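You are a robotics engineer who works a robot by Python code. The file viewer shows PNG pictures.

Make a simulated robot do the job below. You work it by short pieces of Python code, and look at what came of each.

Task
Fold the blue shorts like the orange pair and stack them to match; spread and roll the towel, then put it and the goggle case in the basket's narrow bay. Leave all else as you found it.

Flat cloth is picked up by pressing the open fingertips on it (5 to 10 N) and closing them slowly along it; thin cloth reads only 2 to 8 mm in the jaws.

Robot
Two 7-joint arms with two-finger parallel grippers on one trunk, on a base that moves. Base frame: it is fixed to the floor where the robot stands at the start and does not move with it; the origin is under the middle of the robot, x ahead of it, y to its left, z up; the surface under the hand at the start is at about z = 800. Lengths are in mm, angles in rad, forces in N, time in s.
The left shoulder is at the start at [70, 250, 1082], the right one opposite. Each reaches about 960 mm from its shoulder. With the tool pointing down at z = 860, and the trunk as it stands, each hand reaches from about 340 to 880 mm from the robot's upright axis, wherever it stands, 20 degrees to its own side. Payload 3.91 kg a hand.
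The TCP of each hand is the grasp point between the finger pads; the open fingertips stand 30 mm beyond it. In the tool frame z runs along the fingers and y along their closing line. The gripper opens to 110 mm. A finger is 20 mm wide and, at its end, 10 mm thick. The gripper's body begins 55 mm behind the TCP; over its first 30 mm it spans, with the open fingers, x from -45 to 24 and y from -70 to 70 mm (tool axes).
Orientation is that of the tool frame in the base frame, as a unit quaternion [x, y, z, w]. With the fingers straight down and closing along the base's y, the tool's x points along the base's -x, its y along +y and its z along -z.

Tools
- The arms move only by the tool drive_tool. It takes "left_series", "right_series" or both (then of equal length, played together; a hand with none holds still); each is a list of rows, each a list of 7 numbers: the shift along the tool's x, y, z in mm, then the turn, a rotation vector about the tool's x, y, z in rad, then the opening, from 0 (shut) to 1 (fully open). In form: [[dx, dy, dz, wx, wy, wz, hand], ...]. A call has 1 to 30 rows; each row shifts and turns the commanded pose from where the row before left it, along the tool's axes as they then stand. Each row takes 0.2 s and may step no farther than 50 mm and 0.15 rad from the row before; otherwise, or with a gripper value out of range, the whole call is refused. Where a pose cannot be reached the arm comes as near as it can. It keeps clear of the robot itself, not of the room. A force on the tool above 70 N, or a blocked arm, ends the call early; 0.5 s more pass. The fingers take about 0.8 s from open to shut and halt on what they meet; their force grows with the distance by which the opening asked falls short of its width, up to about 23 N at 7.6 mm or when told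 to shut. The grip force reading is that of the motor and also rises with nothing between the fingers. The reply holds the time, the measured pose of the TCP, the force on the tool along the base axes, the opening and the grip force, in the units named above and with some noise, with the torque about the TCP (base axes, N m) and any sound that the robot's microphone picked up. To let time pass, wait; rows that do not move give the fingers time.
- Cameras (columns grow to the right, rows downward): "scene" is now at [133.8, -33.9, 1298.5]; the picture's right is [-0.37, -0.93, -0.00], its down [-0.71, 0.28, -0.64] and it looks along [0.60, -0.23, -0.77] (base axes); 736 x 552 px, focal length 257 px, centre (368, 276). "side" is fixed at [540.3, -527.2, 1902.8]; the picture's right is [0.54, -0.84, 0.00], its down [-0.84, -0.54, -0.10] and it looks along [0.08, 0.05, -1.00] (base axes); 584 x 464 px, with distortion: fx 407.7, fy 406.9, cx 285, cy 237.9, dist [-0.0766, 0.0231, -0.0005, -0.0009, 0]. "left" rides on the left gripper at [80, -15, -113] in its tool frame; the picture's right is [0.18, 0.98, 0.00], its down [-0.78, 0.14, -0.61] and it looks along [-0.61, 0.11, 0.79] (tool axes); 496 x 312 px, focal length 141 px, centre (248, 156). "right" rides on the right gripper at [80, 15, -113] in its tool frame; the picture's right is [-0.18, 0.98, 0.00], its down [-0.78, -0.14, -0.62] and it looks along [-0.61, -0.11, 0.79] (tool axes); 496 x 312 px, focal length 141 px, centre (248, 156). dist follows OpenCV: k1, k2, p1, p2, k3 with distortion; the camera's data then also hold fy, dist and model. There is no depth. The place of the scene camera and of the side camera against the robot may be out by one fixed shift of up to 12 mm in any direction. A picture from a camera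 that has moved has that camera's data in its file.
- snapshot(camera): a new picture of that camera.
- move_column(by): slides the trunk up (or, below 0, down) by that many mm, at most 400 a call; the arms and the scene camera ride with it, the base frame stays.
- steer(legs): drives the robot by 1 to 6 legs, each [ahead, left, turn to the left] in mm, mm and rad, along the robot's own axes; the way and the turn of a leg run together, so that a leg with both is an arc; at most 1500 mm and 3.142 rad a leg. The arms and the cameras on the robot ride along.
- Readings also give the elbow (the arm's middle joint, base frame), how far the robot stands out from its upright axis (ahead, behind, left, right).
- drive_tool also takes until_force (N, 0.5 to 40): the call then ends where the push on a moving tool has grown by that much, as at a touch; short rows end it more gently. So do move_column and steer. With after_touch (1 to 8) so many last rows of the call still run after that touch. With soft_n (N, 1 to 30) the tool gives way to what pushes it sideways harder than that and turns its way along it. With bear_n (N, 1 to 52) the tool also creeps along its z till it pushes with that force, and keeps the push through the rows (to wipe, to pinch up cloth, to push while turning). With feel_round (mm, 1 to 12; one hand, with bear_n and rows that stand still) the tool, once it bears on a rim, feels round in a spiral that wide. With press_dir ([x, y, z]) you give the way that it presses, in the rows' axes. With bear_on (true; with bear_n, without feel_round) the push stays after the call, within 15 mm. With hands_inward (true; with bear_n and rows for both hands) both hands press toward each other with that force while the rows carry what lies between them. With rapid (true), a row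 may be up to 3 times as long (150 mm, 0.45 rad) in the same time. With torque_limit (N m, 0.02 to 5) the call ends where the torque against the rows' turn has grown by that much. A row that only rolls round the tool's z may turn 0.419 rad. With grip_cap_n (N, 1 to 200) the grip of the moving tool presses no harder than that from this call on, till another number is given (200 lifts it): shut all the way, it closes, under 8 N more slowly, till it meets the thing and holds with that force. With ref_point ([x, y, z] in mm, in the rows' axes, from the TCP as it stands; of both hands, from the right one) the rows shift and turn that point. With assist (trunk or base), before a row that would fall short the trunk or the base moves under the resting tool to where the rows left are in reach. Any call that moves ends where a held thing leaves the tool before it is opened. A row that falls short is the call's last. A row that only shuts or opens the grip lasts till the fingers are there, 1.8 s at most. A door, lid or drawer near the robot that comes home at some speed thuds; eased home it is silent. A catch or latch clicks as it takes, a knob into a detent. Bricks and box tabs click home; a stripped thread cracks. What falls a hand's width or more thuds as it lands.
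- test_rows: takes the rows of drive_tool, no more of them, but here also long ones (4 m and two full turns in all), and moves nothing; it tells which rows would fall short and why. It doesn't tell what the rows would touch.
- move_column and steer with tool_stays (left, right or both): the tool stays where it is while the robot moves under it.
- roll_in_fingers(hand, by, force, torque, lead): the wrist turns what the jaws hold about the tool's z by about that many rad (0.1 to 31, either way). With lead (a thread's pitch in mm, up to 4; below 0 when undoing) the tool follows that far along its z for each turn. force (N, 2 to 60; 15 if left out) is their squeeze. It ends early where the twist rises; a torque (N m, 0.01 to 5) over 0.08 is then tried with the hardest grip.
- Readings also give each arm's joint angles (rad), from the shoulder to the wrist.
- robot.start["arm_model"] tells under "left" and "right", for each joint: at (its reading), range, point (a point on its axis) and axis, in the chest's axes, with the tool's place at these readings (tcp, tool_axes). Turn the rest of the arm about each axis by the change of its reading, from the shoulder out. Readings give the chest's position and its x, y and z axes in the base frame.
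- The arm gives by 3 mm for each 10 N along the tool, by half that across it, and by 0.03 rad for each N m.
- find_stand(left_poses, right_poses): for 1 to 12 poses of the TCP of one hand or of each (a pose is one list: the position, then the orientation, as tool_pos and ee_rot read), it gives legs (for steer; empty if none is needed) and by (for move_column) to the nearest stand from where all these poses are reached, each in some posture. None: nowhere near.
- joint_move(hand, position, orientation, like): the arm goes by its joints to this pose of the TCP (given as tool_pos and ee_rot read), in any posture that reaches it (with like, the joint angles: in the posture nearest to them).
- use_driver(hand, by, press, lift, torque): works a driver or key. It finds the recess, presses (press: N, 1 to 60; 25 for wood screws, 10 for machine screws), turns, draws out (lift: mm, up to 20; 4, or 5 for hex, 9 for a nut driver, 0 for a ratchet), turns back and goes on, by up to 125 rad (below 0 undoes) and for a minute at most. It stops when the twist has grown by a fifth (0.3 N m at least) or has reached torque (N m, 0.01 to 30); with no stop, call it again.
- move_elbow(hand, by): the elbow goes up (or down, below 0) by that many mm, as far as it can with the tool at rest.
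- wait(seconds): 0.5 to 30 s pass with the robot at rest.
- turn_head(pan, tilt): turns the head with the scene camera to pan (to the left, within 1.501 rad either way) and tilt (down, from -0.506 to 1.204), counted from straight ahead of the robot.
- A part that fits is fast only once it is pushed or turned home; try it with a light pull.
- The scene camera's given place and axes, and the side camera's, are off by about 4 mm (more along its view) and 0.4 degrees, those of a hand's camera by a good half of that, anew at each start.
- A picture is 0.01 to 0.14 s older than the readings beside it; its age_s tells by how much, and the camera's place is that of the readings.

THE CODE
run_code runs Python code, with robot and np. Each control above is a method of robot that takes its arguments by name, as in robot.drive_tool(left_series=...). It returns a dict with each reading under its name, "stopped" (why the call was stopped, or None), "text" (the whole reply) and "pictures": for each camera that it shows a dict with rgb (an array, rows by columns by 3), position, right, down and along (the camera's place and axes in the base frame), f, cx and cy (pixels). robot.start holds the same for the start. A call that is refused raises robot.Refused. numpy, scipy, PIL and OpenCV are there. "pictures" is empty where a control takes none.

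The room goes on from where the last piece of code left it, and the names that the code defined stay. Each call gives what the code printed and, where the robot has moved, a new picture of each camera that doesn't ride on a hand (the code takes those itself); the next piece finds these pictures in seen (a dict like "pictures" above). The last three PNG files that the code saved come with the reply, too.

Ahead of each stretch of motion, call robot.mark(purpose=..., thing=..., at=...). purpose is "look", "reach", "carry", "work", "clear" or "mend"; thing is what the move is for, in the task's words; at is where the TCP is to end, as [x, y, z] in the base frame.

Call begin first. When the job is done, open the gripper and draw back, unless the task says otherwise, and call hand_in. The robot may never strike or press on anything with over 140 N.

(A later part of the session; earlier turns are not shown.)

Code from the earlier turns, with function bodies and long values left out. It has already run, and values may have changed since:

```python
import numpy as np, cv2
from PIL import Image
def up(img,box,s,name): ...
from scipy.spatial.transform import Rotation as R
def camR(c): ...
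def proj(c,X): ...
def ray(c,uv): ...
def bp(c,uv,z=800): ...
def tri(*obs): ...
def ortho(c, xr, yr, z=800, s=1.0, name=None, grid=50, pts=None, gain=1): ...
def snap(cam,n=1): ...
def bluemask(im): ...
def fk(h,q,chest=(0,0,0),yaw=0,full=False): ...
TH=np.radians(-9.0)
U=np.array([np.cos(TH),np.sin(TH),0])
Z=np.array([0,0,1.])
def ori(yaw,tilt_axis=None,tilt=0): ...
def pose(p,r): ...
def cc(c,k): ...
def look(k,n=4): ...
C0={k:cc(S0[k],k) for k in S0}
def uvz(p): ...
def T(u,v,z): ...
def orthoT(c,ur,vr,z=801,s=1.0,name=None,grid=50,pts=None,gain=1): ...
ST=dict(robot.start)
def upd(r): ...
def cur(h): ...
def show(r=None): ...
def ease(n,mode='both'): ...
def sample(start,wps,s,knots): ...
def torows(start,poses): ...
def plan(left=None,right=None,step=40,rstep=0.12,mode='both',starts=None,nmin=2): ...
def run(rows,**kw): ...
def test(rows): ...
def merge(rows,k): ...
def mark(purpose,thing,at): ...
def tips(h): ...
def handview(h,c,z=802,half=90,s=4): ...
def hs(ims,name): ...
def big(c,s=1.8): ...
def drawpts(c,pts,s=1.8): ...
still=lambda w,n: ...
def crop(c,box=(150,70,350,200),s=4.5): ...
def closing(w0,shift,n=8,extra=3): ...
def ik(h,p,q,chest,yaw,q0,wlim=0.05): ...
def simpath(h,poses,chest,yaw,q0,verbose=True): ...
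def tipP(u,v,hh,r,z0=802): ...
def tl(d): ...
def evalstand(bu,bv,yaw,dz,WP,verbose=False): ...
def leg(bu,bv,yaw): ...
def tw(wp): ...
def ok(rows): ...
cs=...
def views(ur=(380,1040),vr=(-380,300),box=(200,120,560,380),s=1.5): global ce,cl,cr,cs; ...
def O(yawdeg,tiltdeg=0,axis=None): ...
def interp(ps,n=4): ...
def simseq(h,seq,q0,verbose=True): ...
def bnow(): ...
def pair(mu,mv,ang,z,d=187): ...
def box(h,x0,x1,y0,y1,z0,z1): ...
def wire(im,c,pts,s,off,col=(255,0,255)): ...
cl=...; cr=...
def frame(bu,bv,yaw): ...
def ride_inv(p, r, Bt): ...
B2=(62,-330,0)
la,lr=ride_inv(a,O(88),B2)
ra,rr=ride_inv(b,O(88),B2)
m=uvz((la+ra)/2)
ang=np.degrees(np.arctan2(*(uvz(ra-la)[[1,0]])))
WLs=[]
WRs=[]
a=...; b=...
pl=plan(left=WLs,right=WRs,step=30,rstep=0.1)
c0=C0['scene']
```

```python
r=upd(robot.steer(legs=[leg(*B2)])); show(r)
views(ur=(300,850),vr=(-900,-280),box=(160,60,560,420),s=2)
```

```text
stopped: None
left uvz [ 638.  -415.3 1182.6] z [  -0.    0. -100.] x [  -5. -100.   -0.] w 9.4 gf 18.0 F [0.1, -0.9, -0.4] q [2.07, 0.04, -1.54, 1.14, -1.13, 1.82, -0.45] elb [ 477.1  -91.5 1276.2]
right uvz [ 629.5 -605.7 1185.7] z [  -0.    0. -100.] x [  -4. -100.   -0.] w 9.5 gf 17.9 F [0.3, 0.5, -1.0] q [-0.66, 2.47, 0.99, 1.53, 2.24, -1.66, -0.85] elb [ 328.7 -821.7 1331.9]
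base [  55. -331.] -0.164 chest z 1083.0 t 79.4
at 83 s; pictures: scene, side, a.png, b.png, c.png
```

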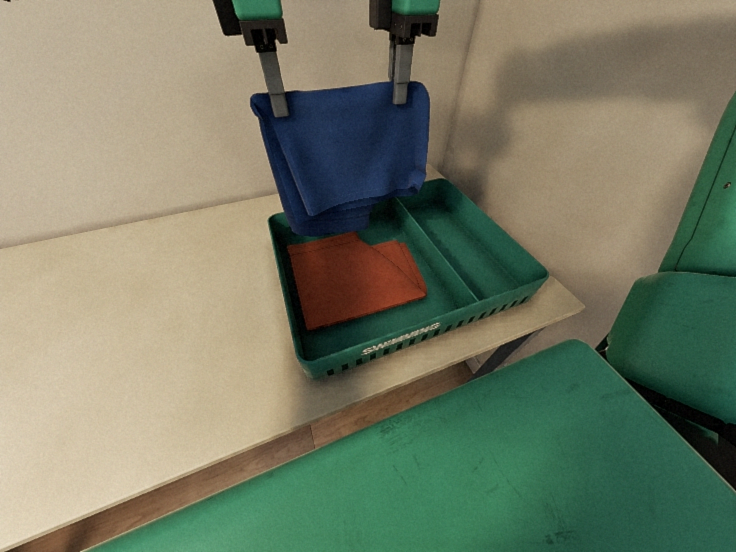

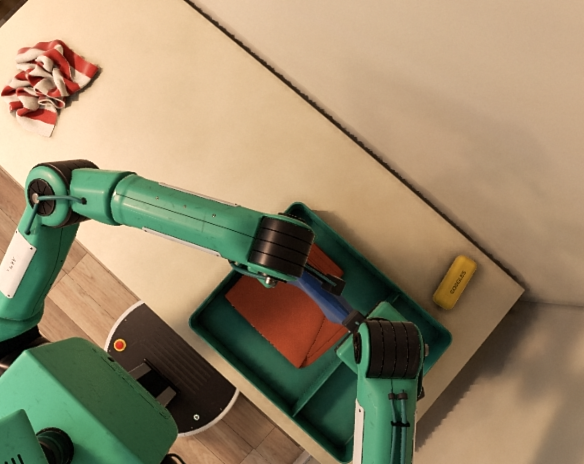

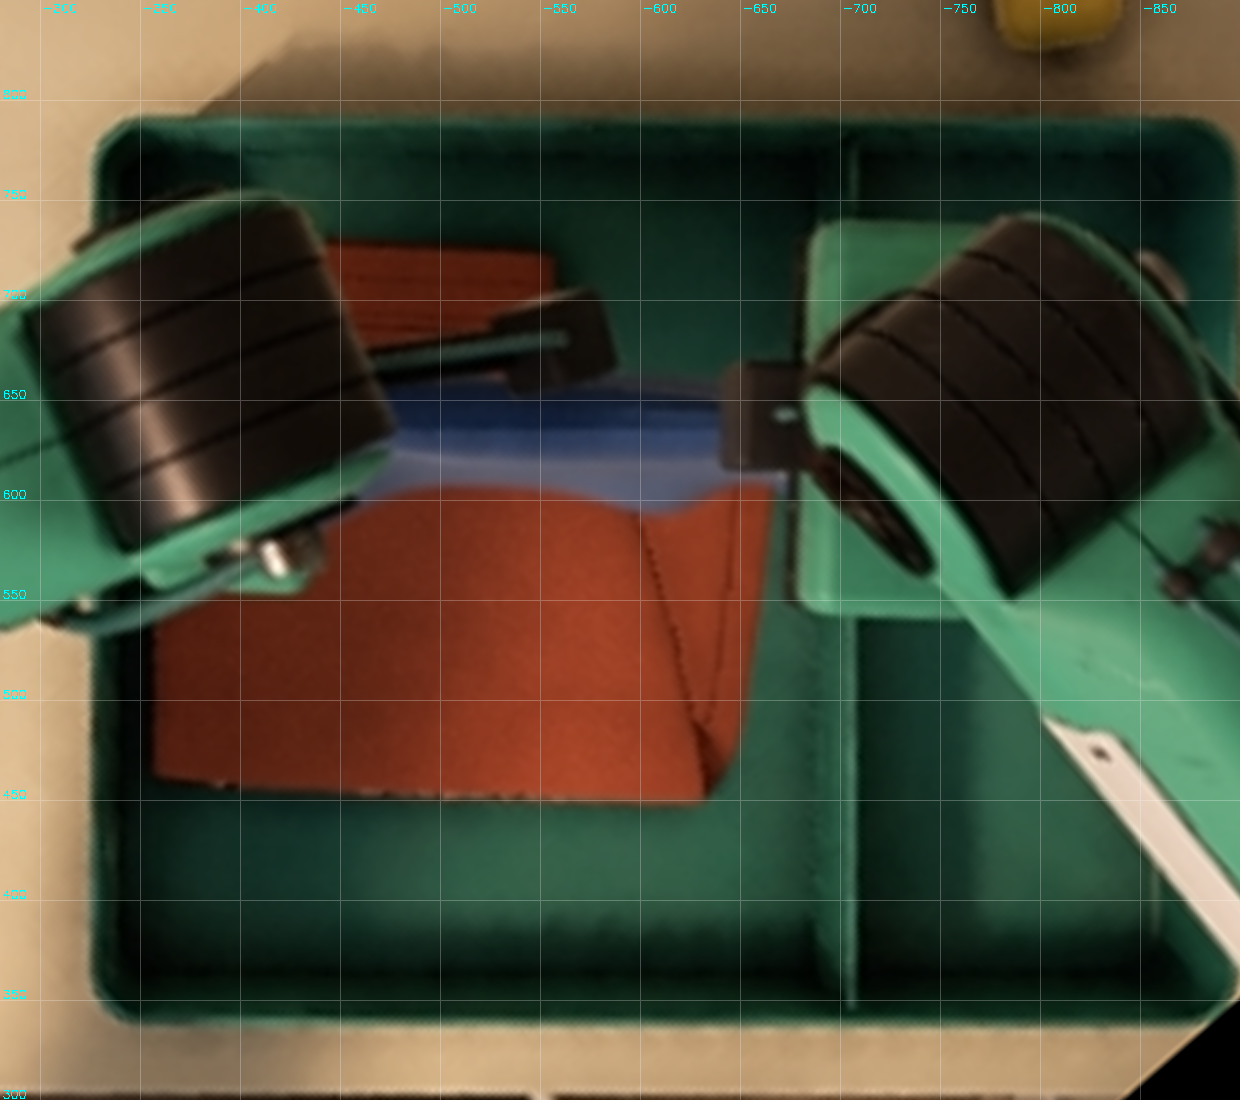

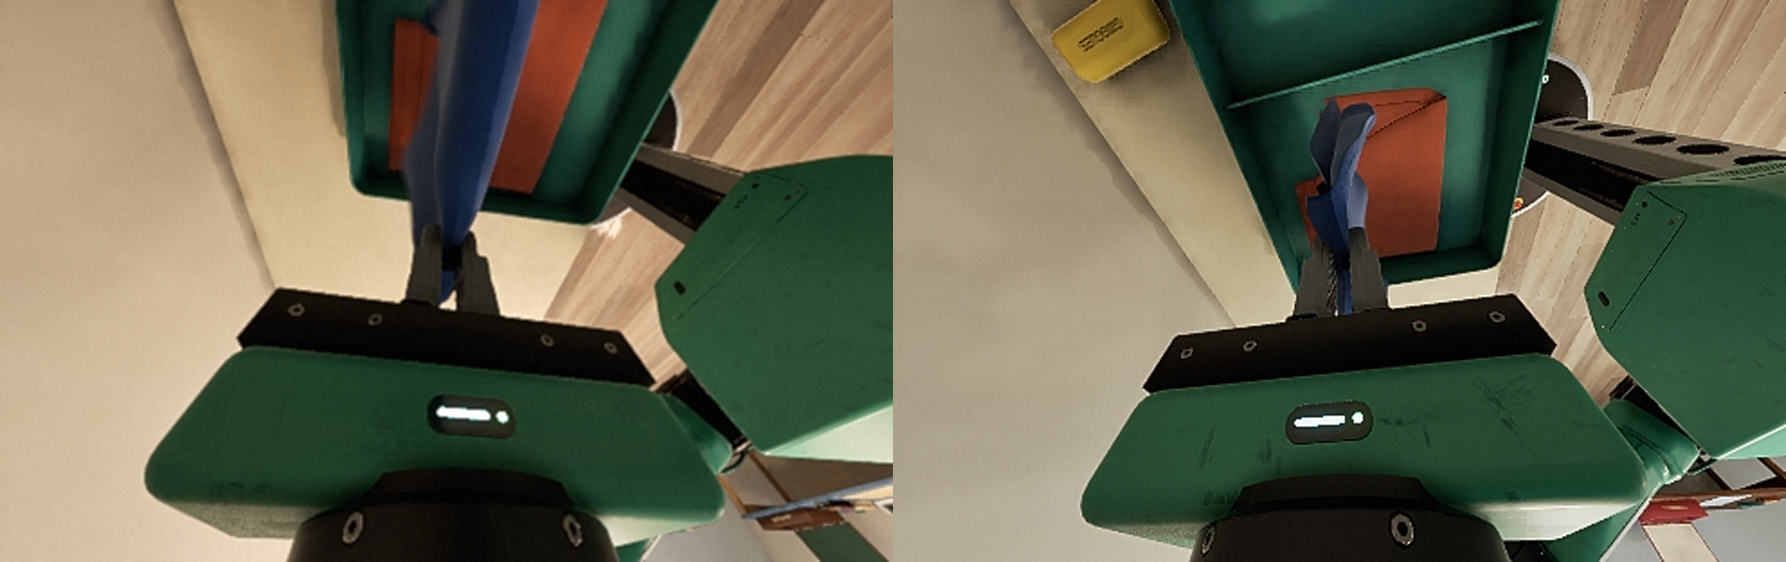

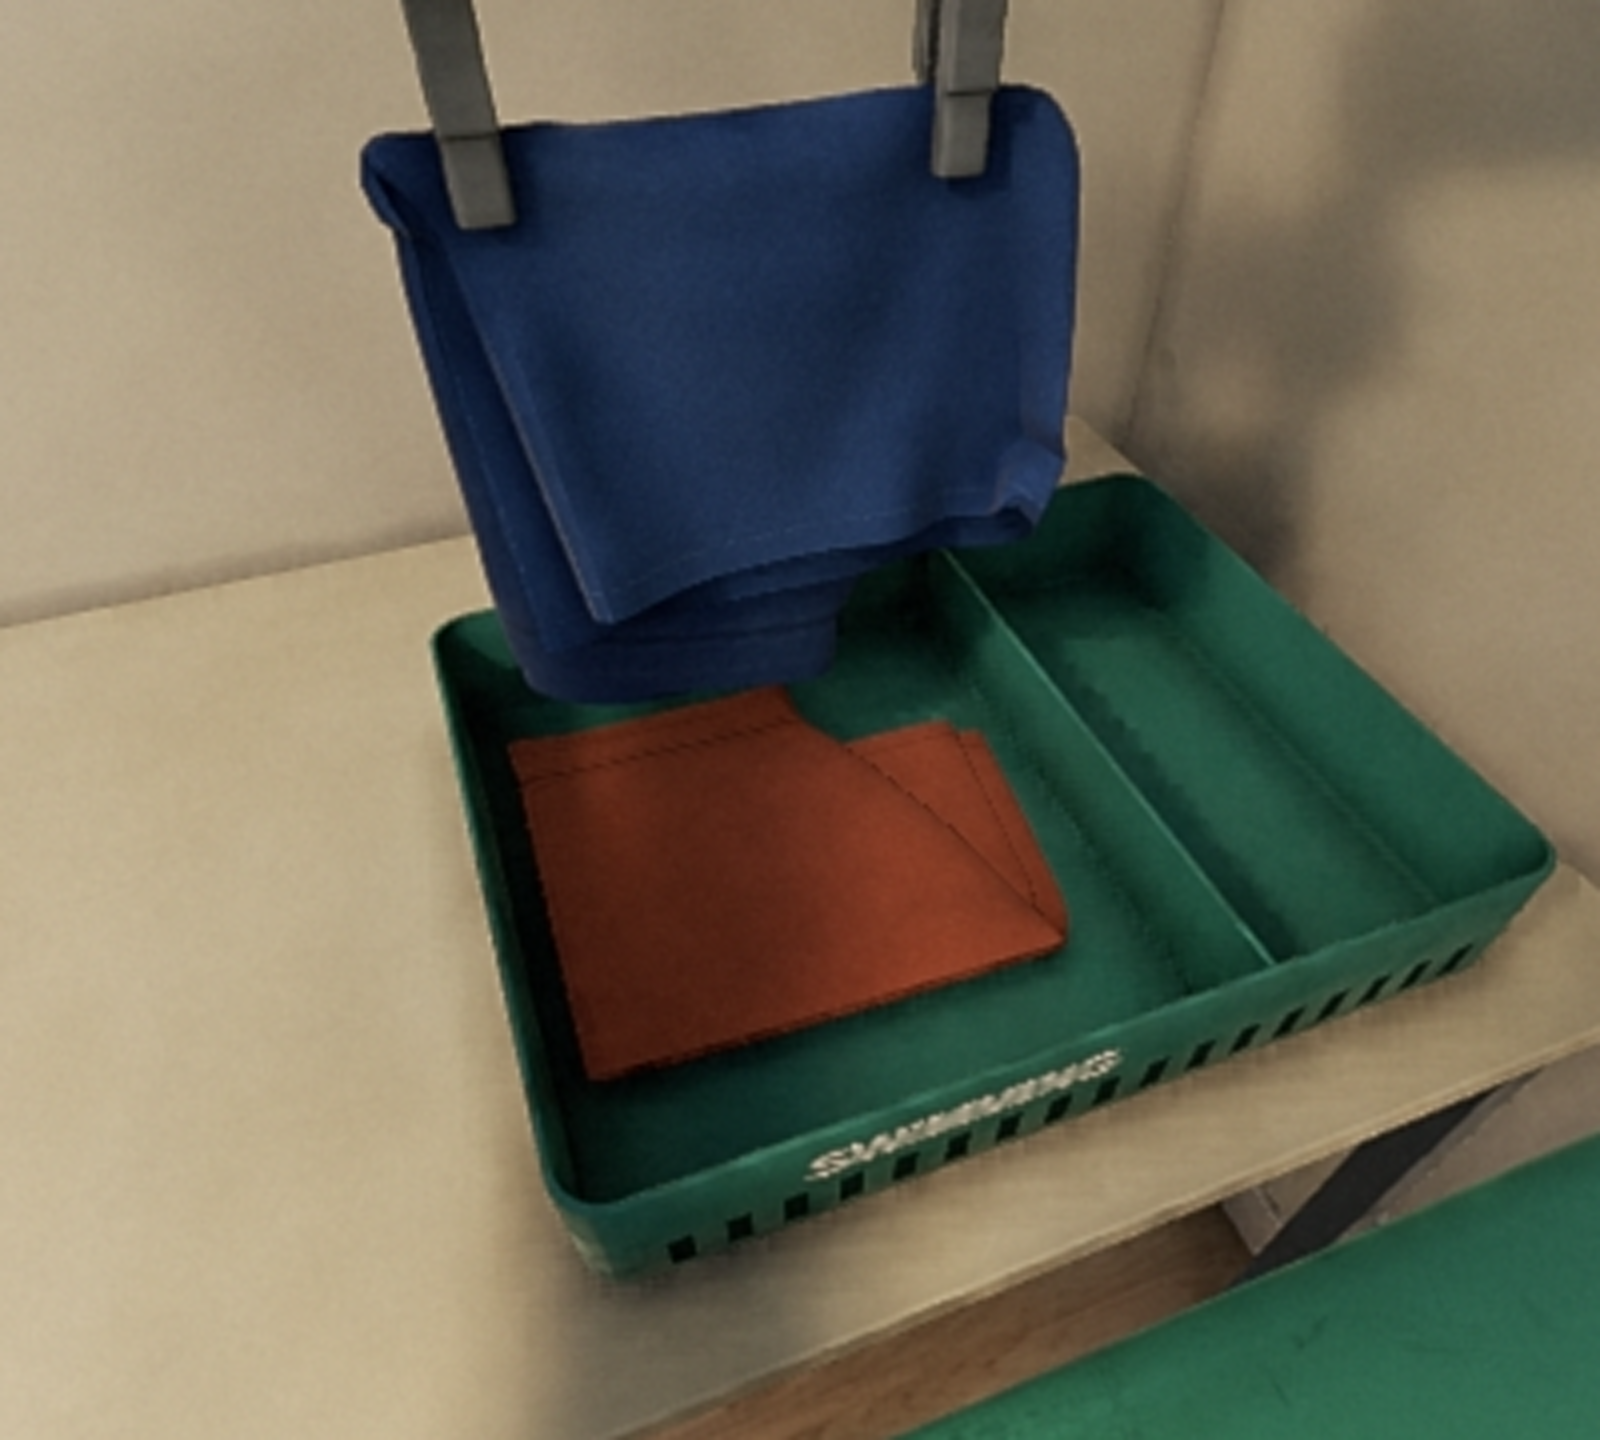

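```python
def onplane(c,px,p0,n):
    d=ray(c,px); p=c['position']; return p+d*((p0-p)@n)/(d@n)
pl_,pr_=cur('left')[0],cur('right')[0]; n=np.cross(pr_-pl_,Z); n/=np.linalg.norm(n)
f=lambda x,y:(160+(x+.5)/4-.5,60+(y+.5)/4-.5)
for nm,px in [('Ltip',(487,227)),('Rtip',(962,177)),('top left',(362,155)),('top right',(1075,120)),('waist L',(525,690)),('waist R',(835,670)),('hem in',(605,622)),('hem out',(1035,535)),('side',(1065,460))]:
    print(nm,uvz(onplane(ce,f(*px),pl_,n)))
for nm,px in [('wl',(508,741)),('wr',(782,685)),('fl',(590,1078)),('fr',(1065,935)),('hem',(980,731))]:
    print(nm,uvz(bp(ce,f(*px),812)))
a=orthoT(cl,(400,800),(-720,-320),810,2,grid=50,gain=1.4); b=orthoT(cr,(400,800),(-720,-320),810,2,grid=50,gain=1.4); hs([a,b],'a.png')
```

```text
Ltip [ 638.  -416.6 1149.3]
Rtip [ 629.  -616.  1146.7]
top left [ 639.6 -379.6 1176.3]
top right [ 626.8 -666.8 1162.8]
waist L [ 639.6 -380.9  928.9]
waist R [ 631.6 -558.8  894.4]
hem in [ 637.4 -430.1  961.5]
hem out [ 626.1 -681.7  960.5]
side [ 625.6 -692.6 1004.7]
wl [ 738.4 -361.6  812. ]
wr [ 723.6 -555.   812. ]
fl [ 466.1 -354.1  812. ]
fr [ 454.  -631.1  812. ]
hem [ 627.3 -664.8  812. ]
at 83 s; pictures: a.png
```

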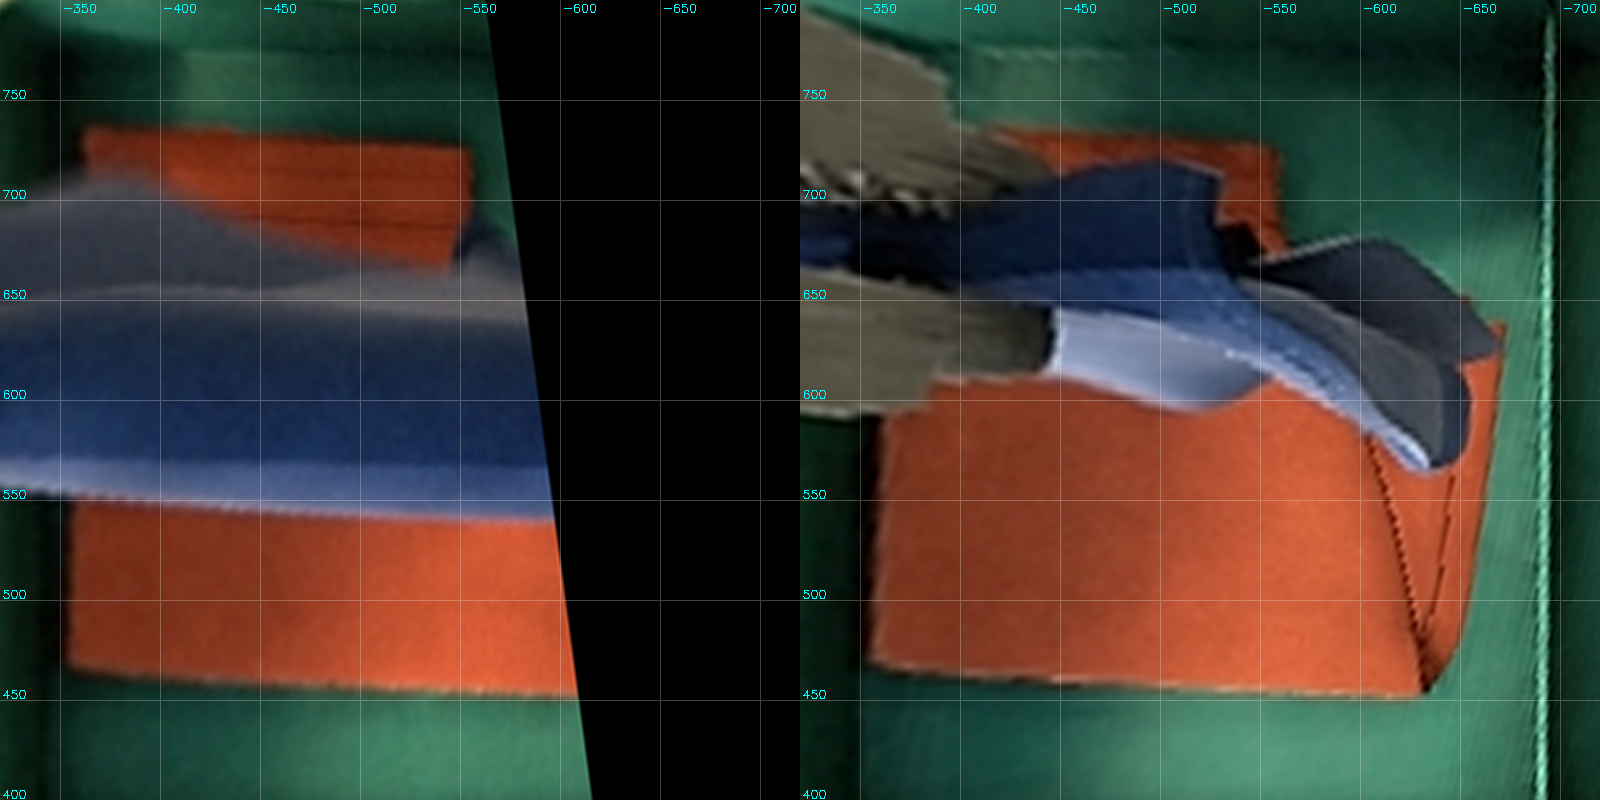

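```python
def lay(pts):
    L=[];Rr=[]
    for u,hh,tilt in pts:
        r_=O(87.5,-tilt); a,b=pair(u,-492-(u-488)*0.026,-92.5,812+hh,190); off=-r_.apply([0,0,30])
        L.append((a+off-Z*2,r_,0)); Rr.append((b+off+Z*1,r_,0))
    return dict(left=L,right=Rr)
PT=[(715,300,0),(750,262,2),(749,247,3),(727,231,5),(680,182,8),(630,160,11),(565,88,16),(513,32,20),(486,10,22)]
ok(plan(**lay(PT),step=25))
pl=plan(**lay(PT[:5]),step=24)
if ok(pl):
    r=run(pl); show(r)
    views(ur=(300,850),vr=(-900,-280),box=(240,130,520,390),s=2)
```

```text
23 rows: every row is in reach
13 rows: every row is in reach
stopped: None
left uvz [ 679.5 -401.3 1021.7] z [ 13.  -0. -99.] x [  -4. -100.   -0.] w 9.2 gf 17.7 F [0.1, -0.4, 0.0] q [1.89, 0.13, -1.68, 1.36, -1.38, 1.52, -0.38] elb [ 506.1  -57.6 1207. ]
right uvz [ 671.5 -590.8 1024.4] z [ 14.  -0. -99.] x [  -4. -100.   -1.] w 9.5 gf 17.4 F [0.7, 0.0, -0.9] q [-0.98, 2.39, 1.09, 1.72, 1.87, -1.37, -0.68] elb [ 376.4 -848.4 1246.1]
base [  55.  -330.9] -0.164 chest z 1082.9 t 87.0
at 87 s; pictures: scene, side, a.png, b.png, c.png
```

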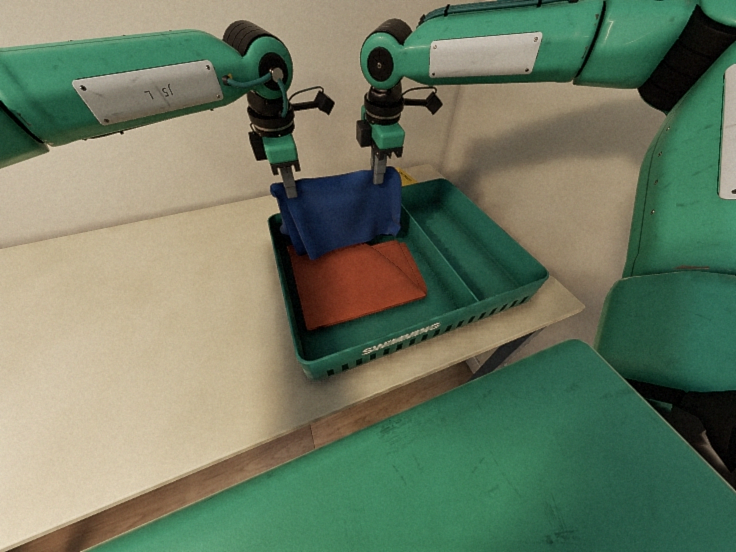

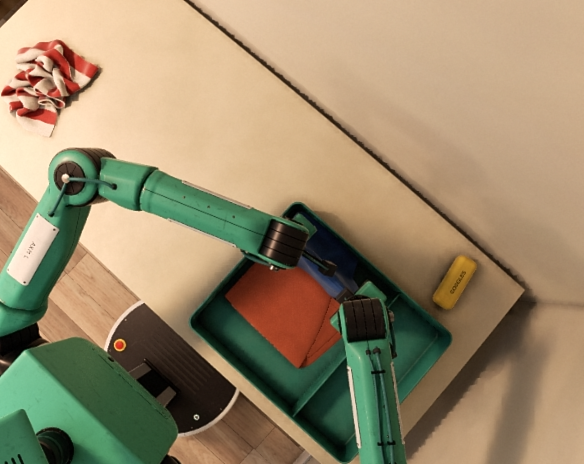

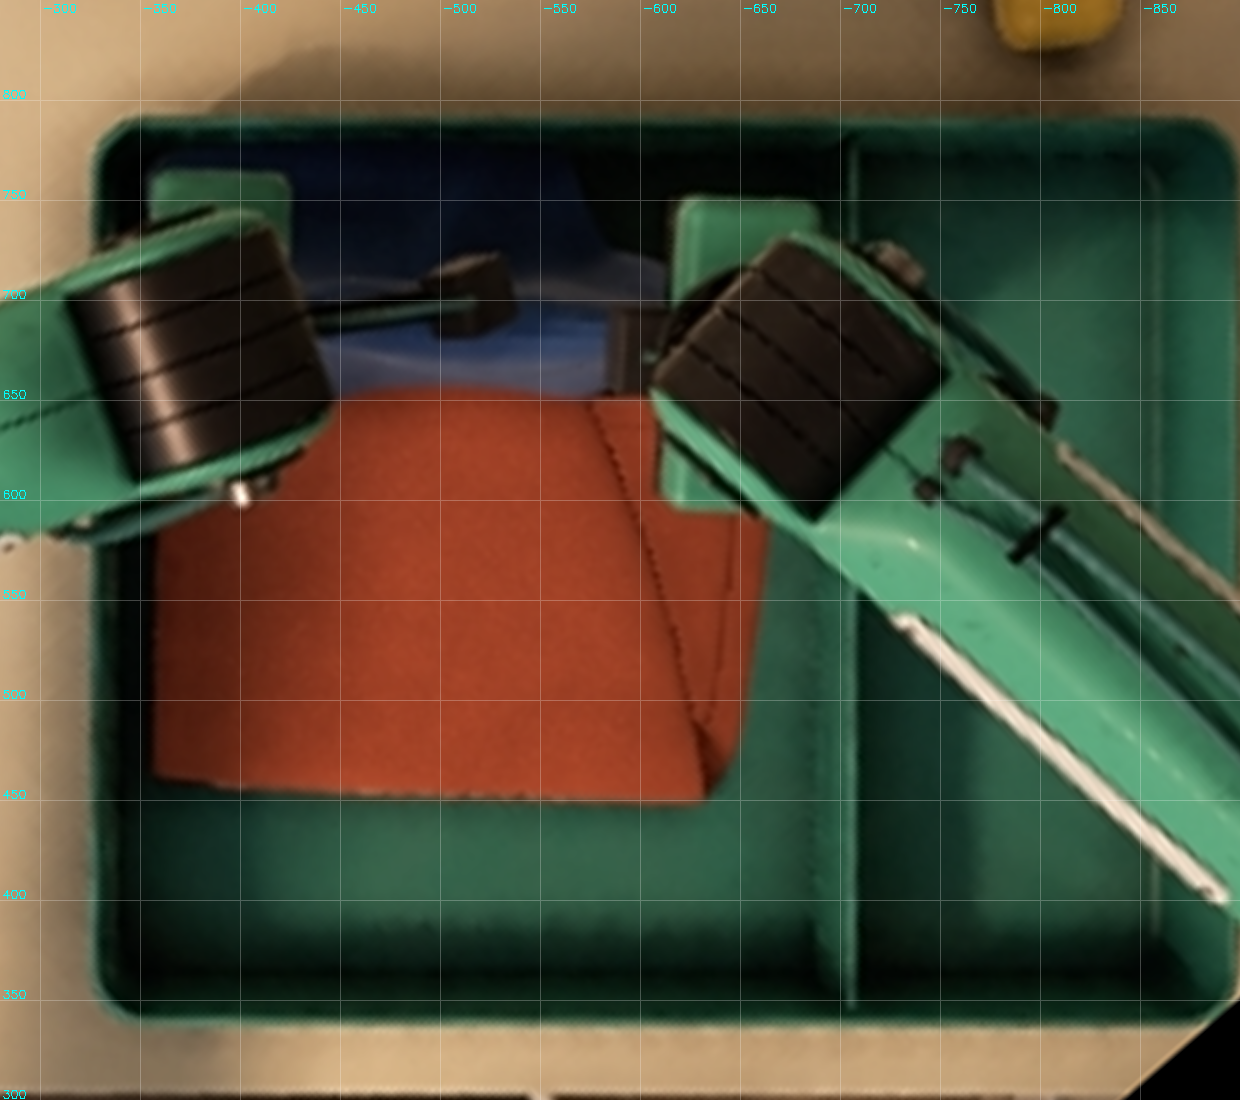

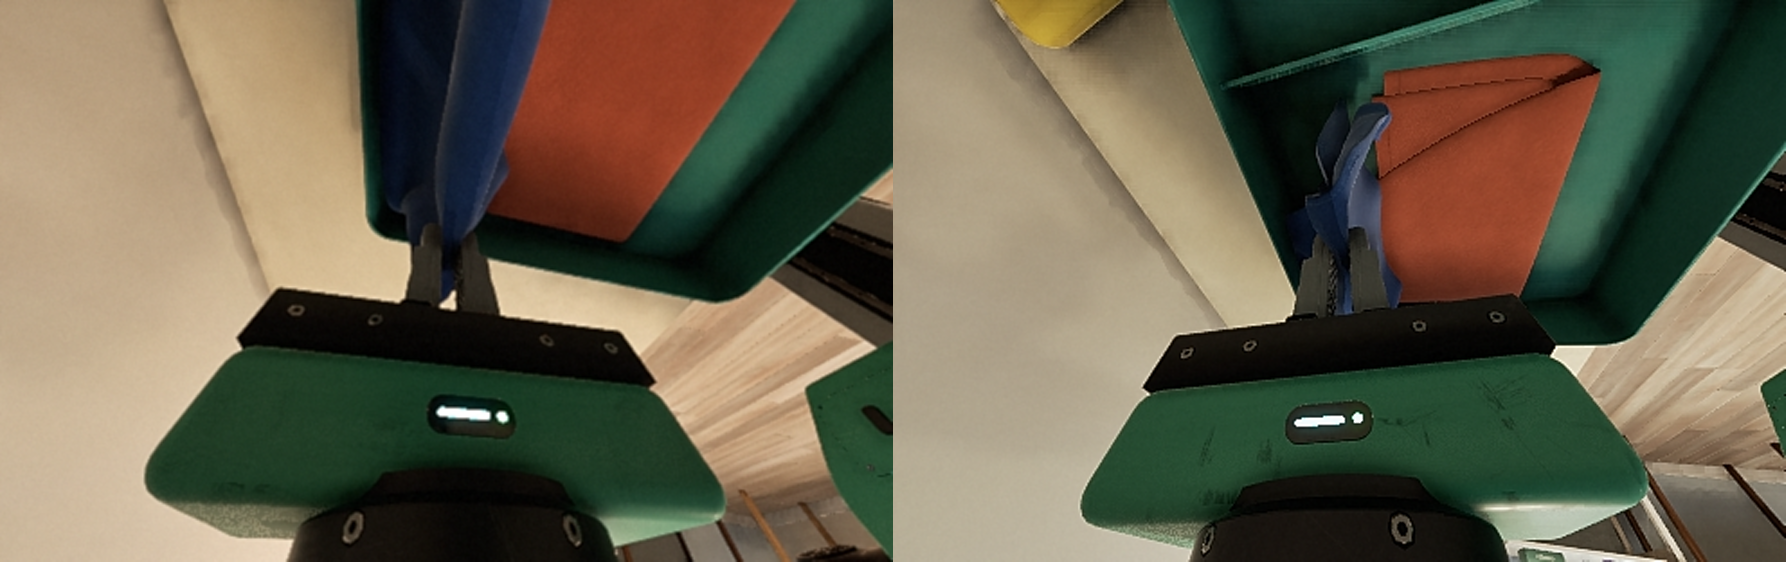

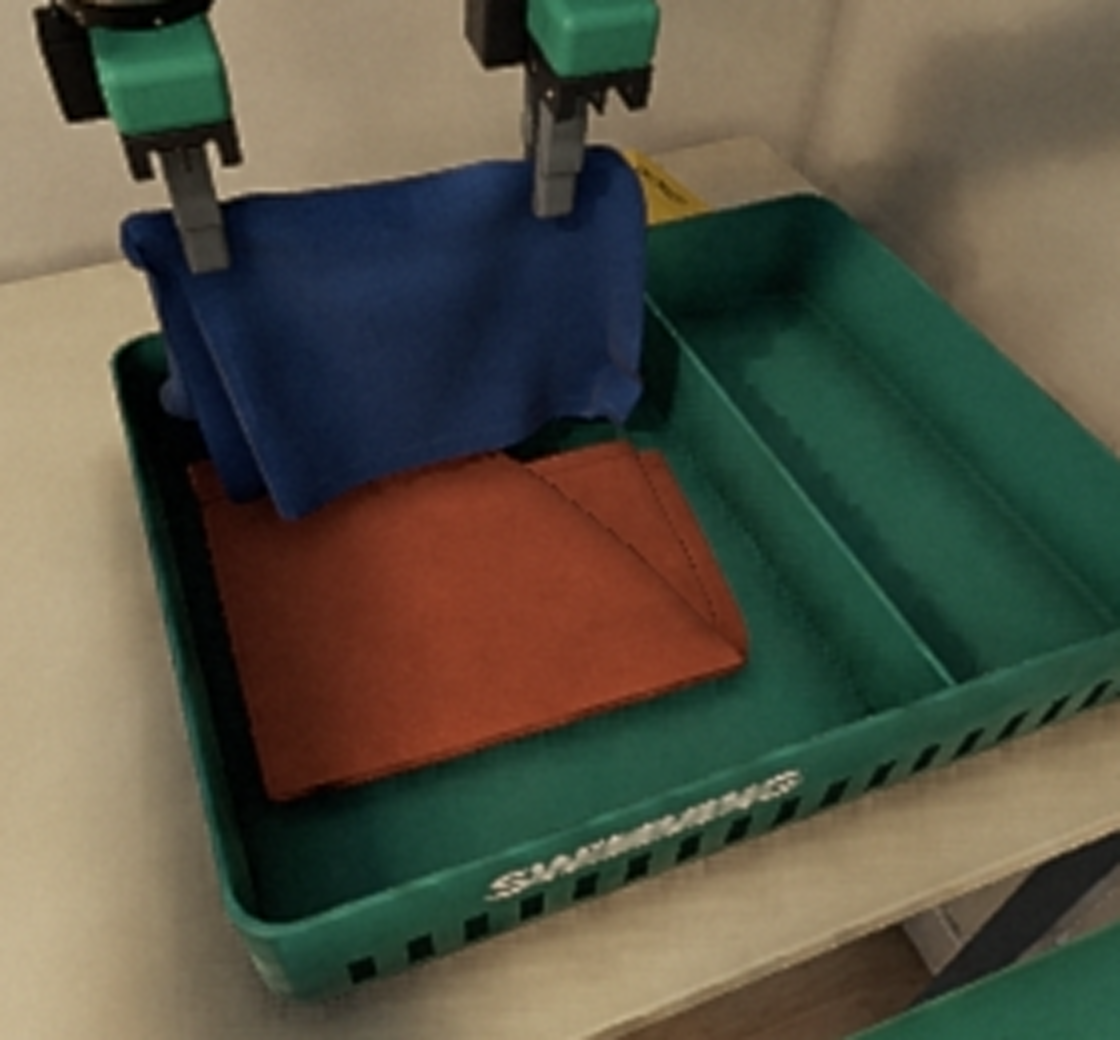

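```python
f=lambda x,y:(240+(x+.5)/4-.5,130+(y+.5)/4-.5)
g=lambda x,y:((x%893+.5)/1.8-.5,(y+.5)/1.8-.5)
for nm,obs in [('corner',[(ce,f(291,519)),(cl,g(508,170))]),('corner r',[(ce,f(291,519)),(cr,g(1398,305))]),('outer',[(ce,f(625,420)),(cr,g(1380,104))])]:
    X,e=tri(*obs); print(nm,uvz(X),e)
for px in [(420,467),(505,448),(560,422)]:
    print([uvz(onplane(ce,f(*px),T(u,0,0),U)) for u in (655,670)])
Image.fromarray(np.clip(crop(ce,(265,170,415,280),9)*1.8,0,255).astype(np.uint8)).save('a.png')
hs([np.clip(crop(cl,(180,0,320,170),6)*2.0,0,255).astype(np.uint8),np.clip(crop(cr,(190,30,330,200),6)*2.0,0,255).astype(np.uint8)],'b.png')
```

```text
corner [ 638.6 -415.2  831.1] [array([1.4, 0. ]), array([-0.9,  1.7])]
corner r [ 640.3 -404.   846.6] [array([-4.3, -3.6]), array([ 2.8, -4.1])]
outer [ 645.3 -646.5  831.2] [array([0.5, 0.1]), array([-0.3,  0.9])]
[array([ 655. , -501.5,  830.6]), array([ 670. , -505.5,  815.9])]
[array([ 655. , -561.1,  826.9]), array([ 670. , -567. ,  812.1])]
[array([ 655. , -600.9,  836.7]), array([ 670. , -608. ,  822.3])]
at 87 s; pictures: a.png, b.png
```

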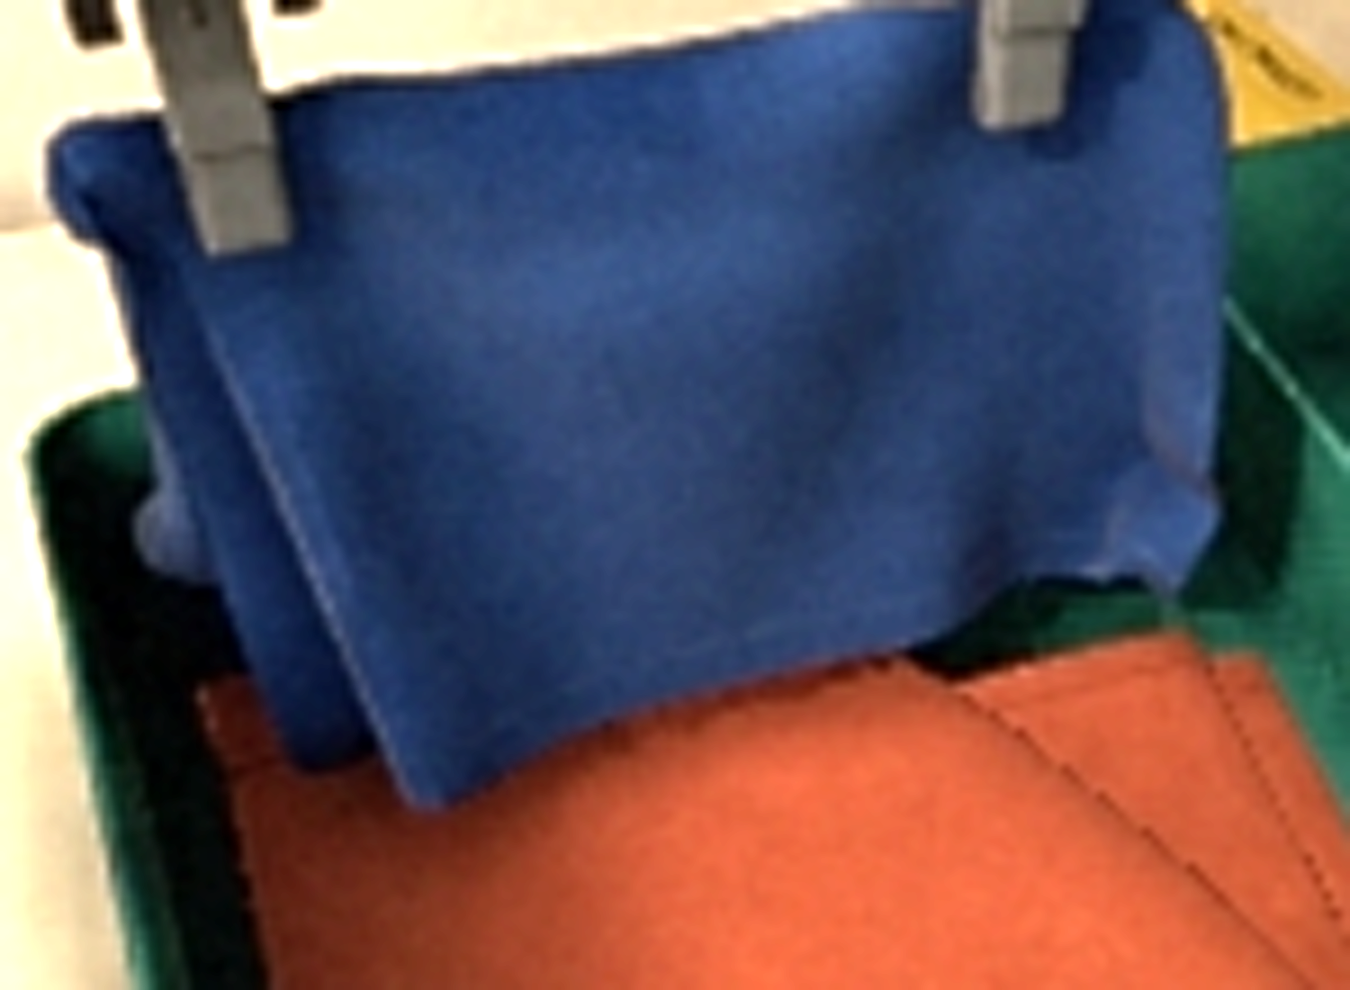

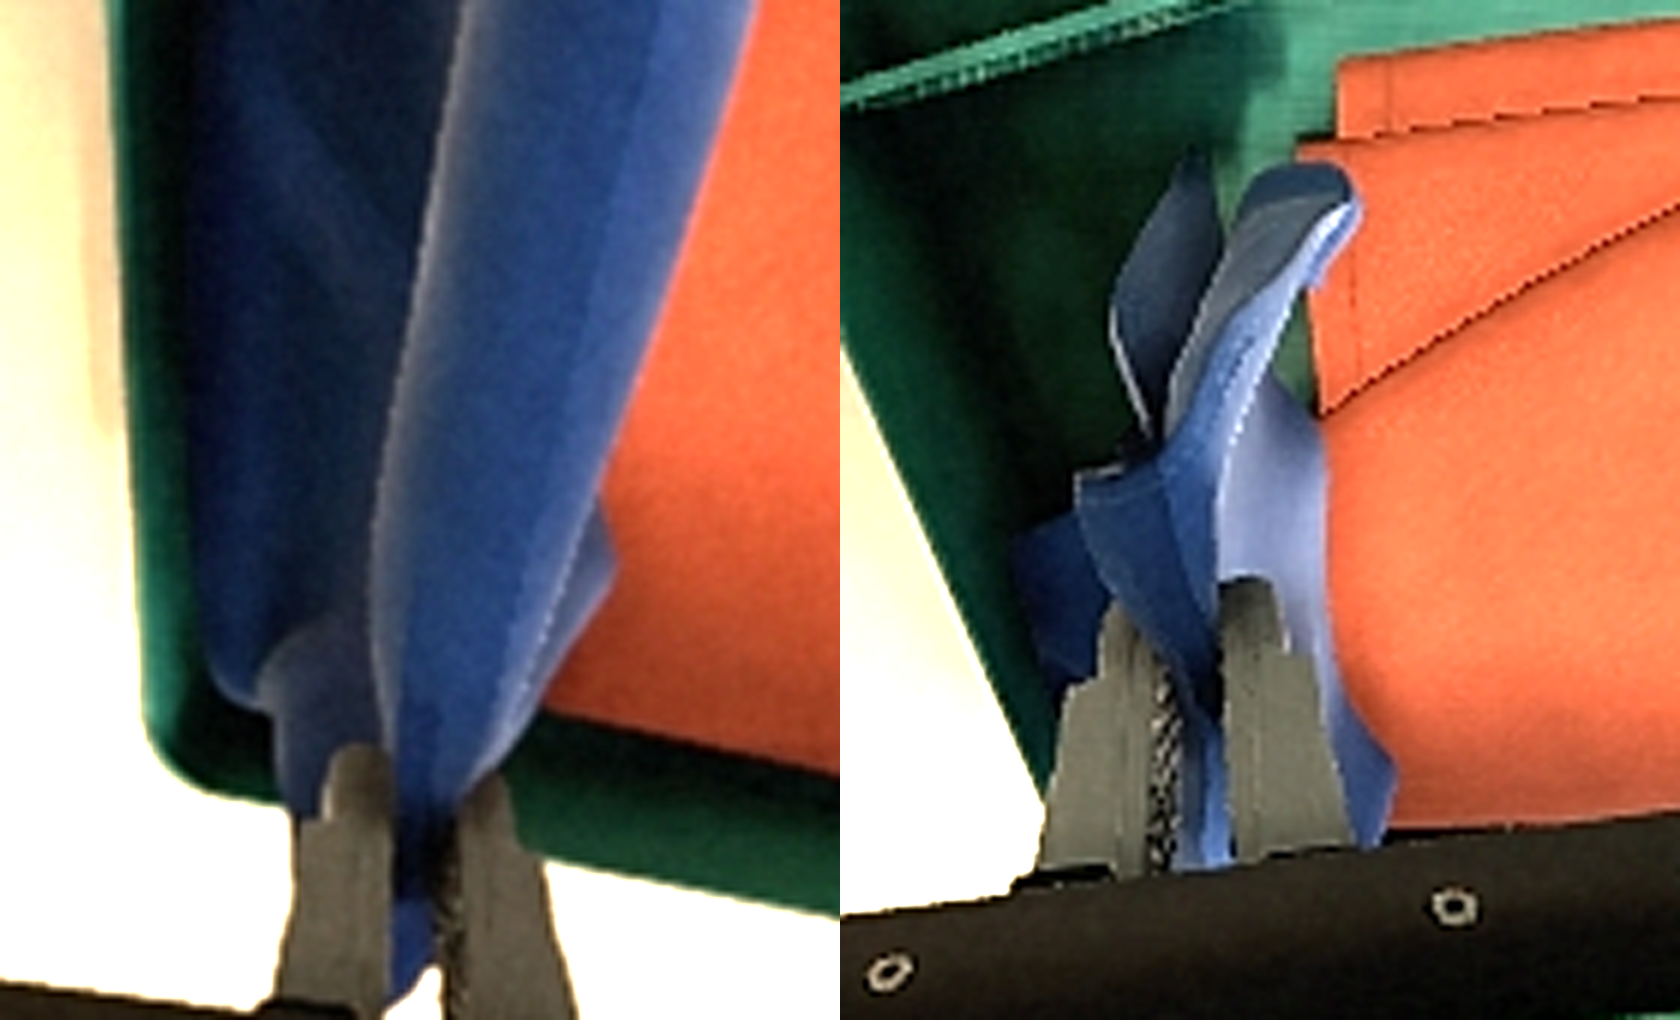

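```python
pl=plan(**lay([(673,161,9),(615,150,12),(578,112,15)]),step=20)
if ok(pl):
    r=run(pl); show(r)
    views(ur=(300,850),vr=(-900,-280),box=(240,130,520,390),s=2)
    Image.fromarray(np.clip(crop(ce,(255,180,435,340),7)*1.7,0,255).astype(np.uint8)).save('c.png')
```

```text
9 rows: every row is in reach
stopped: None
left uvz [ 574.7 -400.4  951.4] z [ 26.  -0. -97.] x [  -4. -100.   -1.] w 9.1 gf 17.3 F [0.0, -0.3, 0.3] q [1.89, 0.18, -1.76, 1.81, -1.56, 1.38, 0.02] elb [ 504.7  -34.5 1204.9]
right uvz [ 566.6 -589.5  954.4] z [ 25.  -0. -97.] x [  -4. -100.   -1.] w 9.5 gf 18.4 F [0.7, -0.5, -0.9] q [-0.88, 2.23, 0.92, 2.17, 1.62, -1.18, -0.37] elb [ 326.8 -892.9 1237. ]
base [  55.  -330.9] -0.164 chest z 1082.9 t 89.6
at 90 s; pictures: scene, side, a.png, b.png, c.png
```

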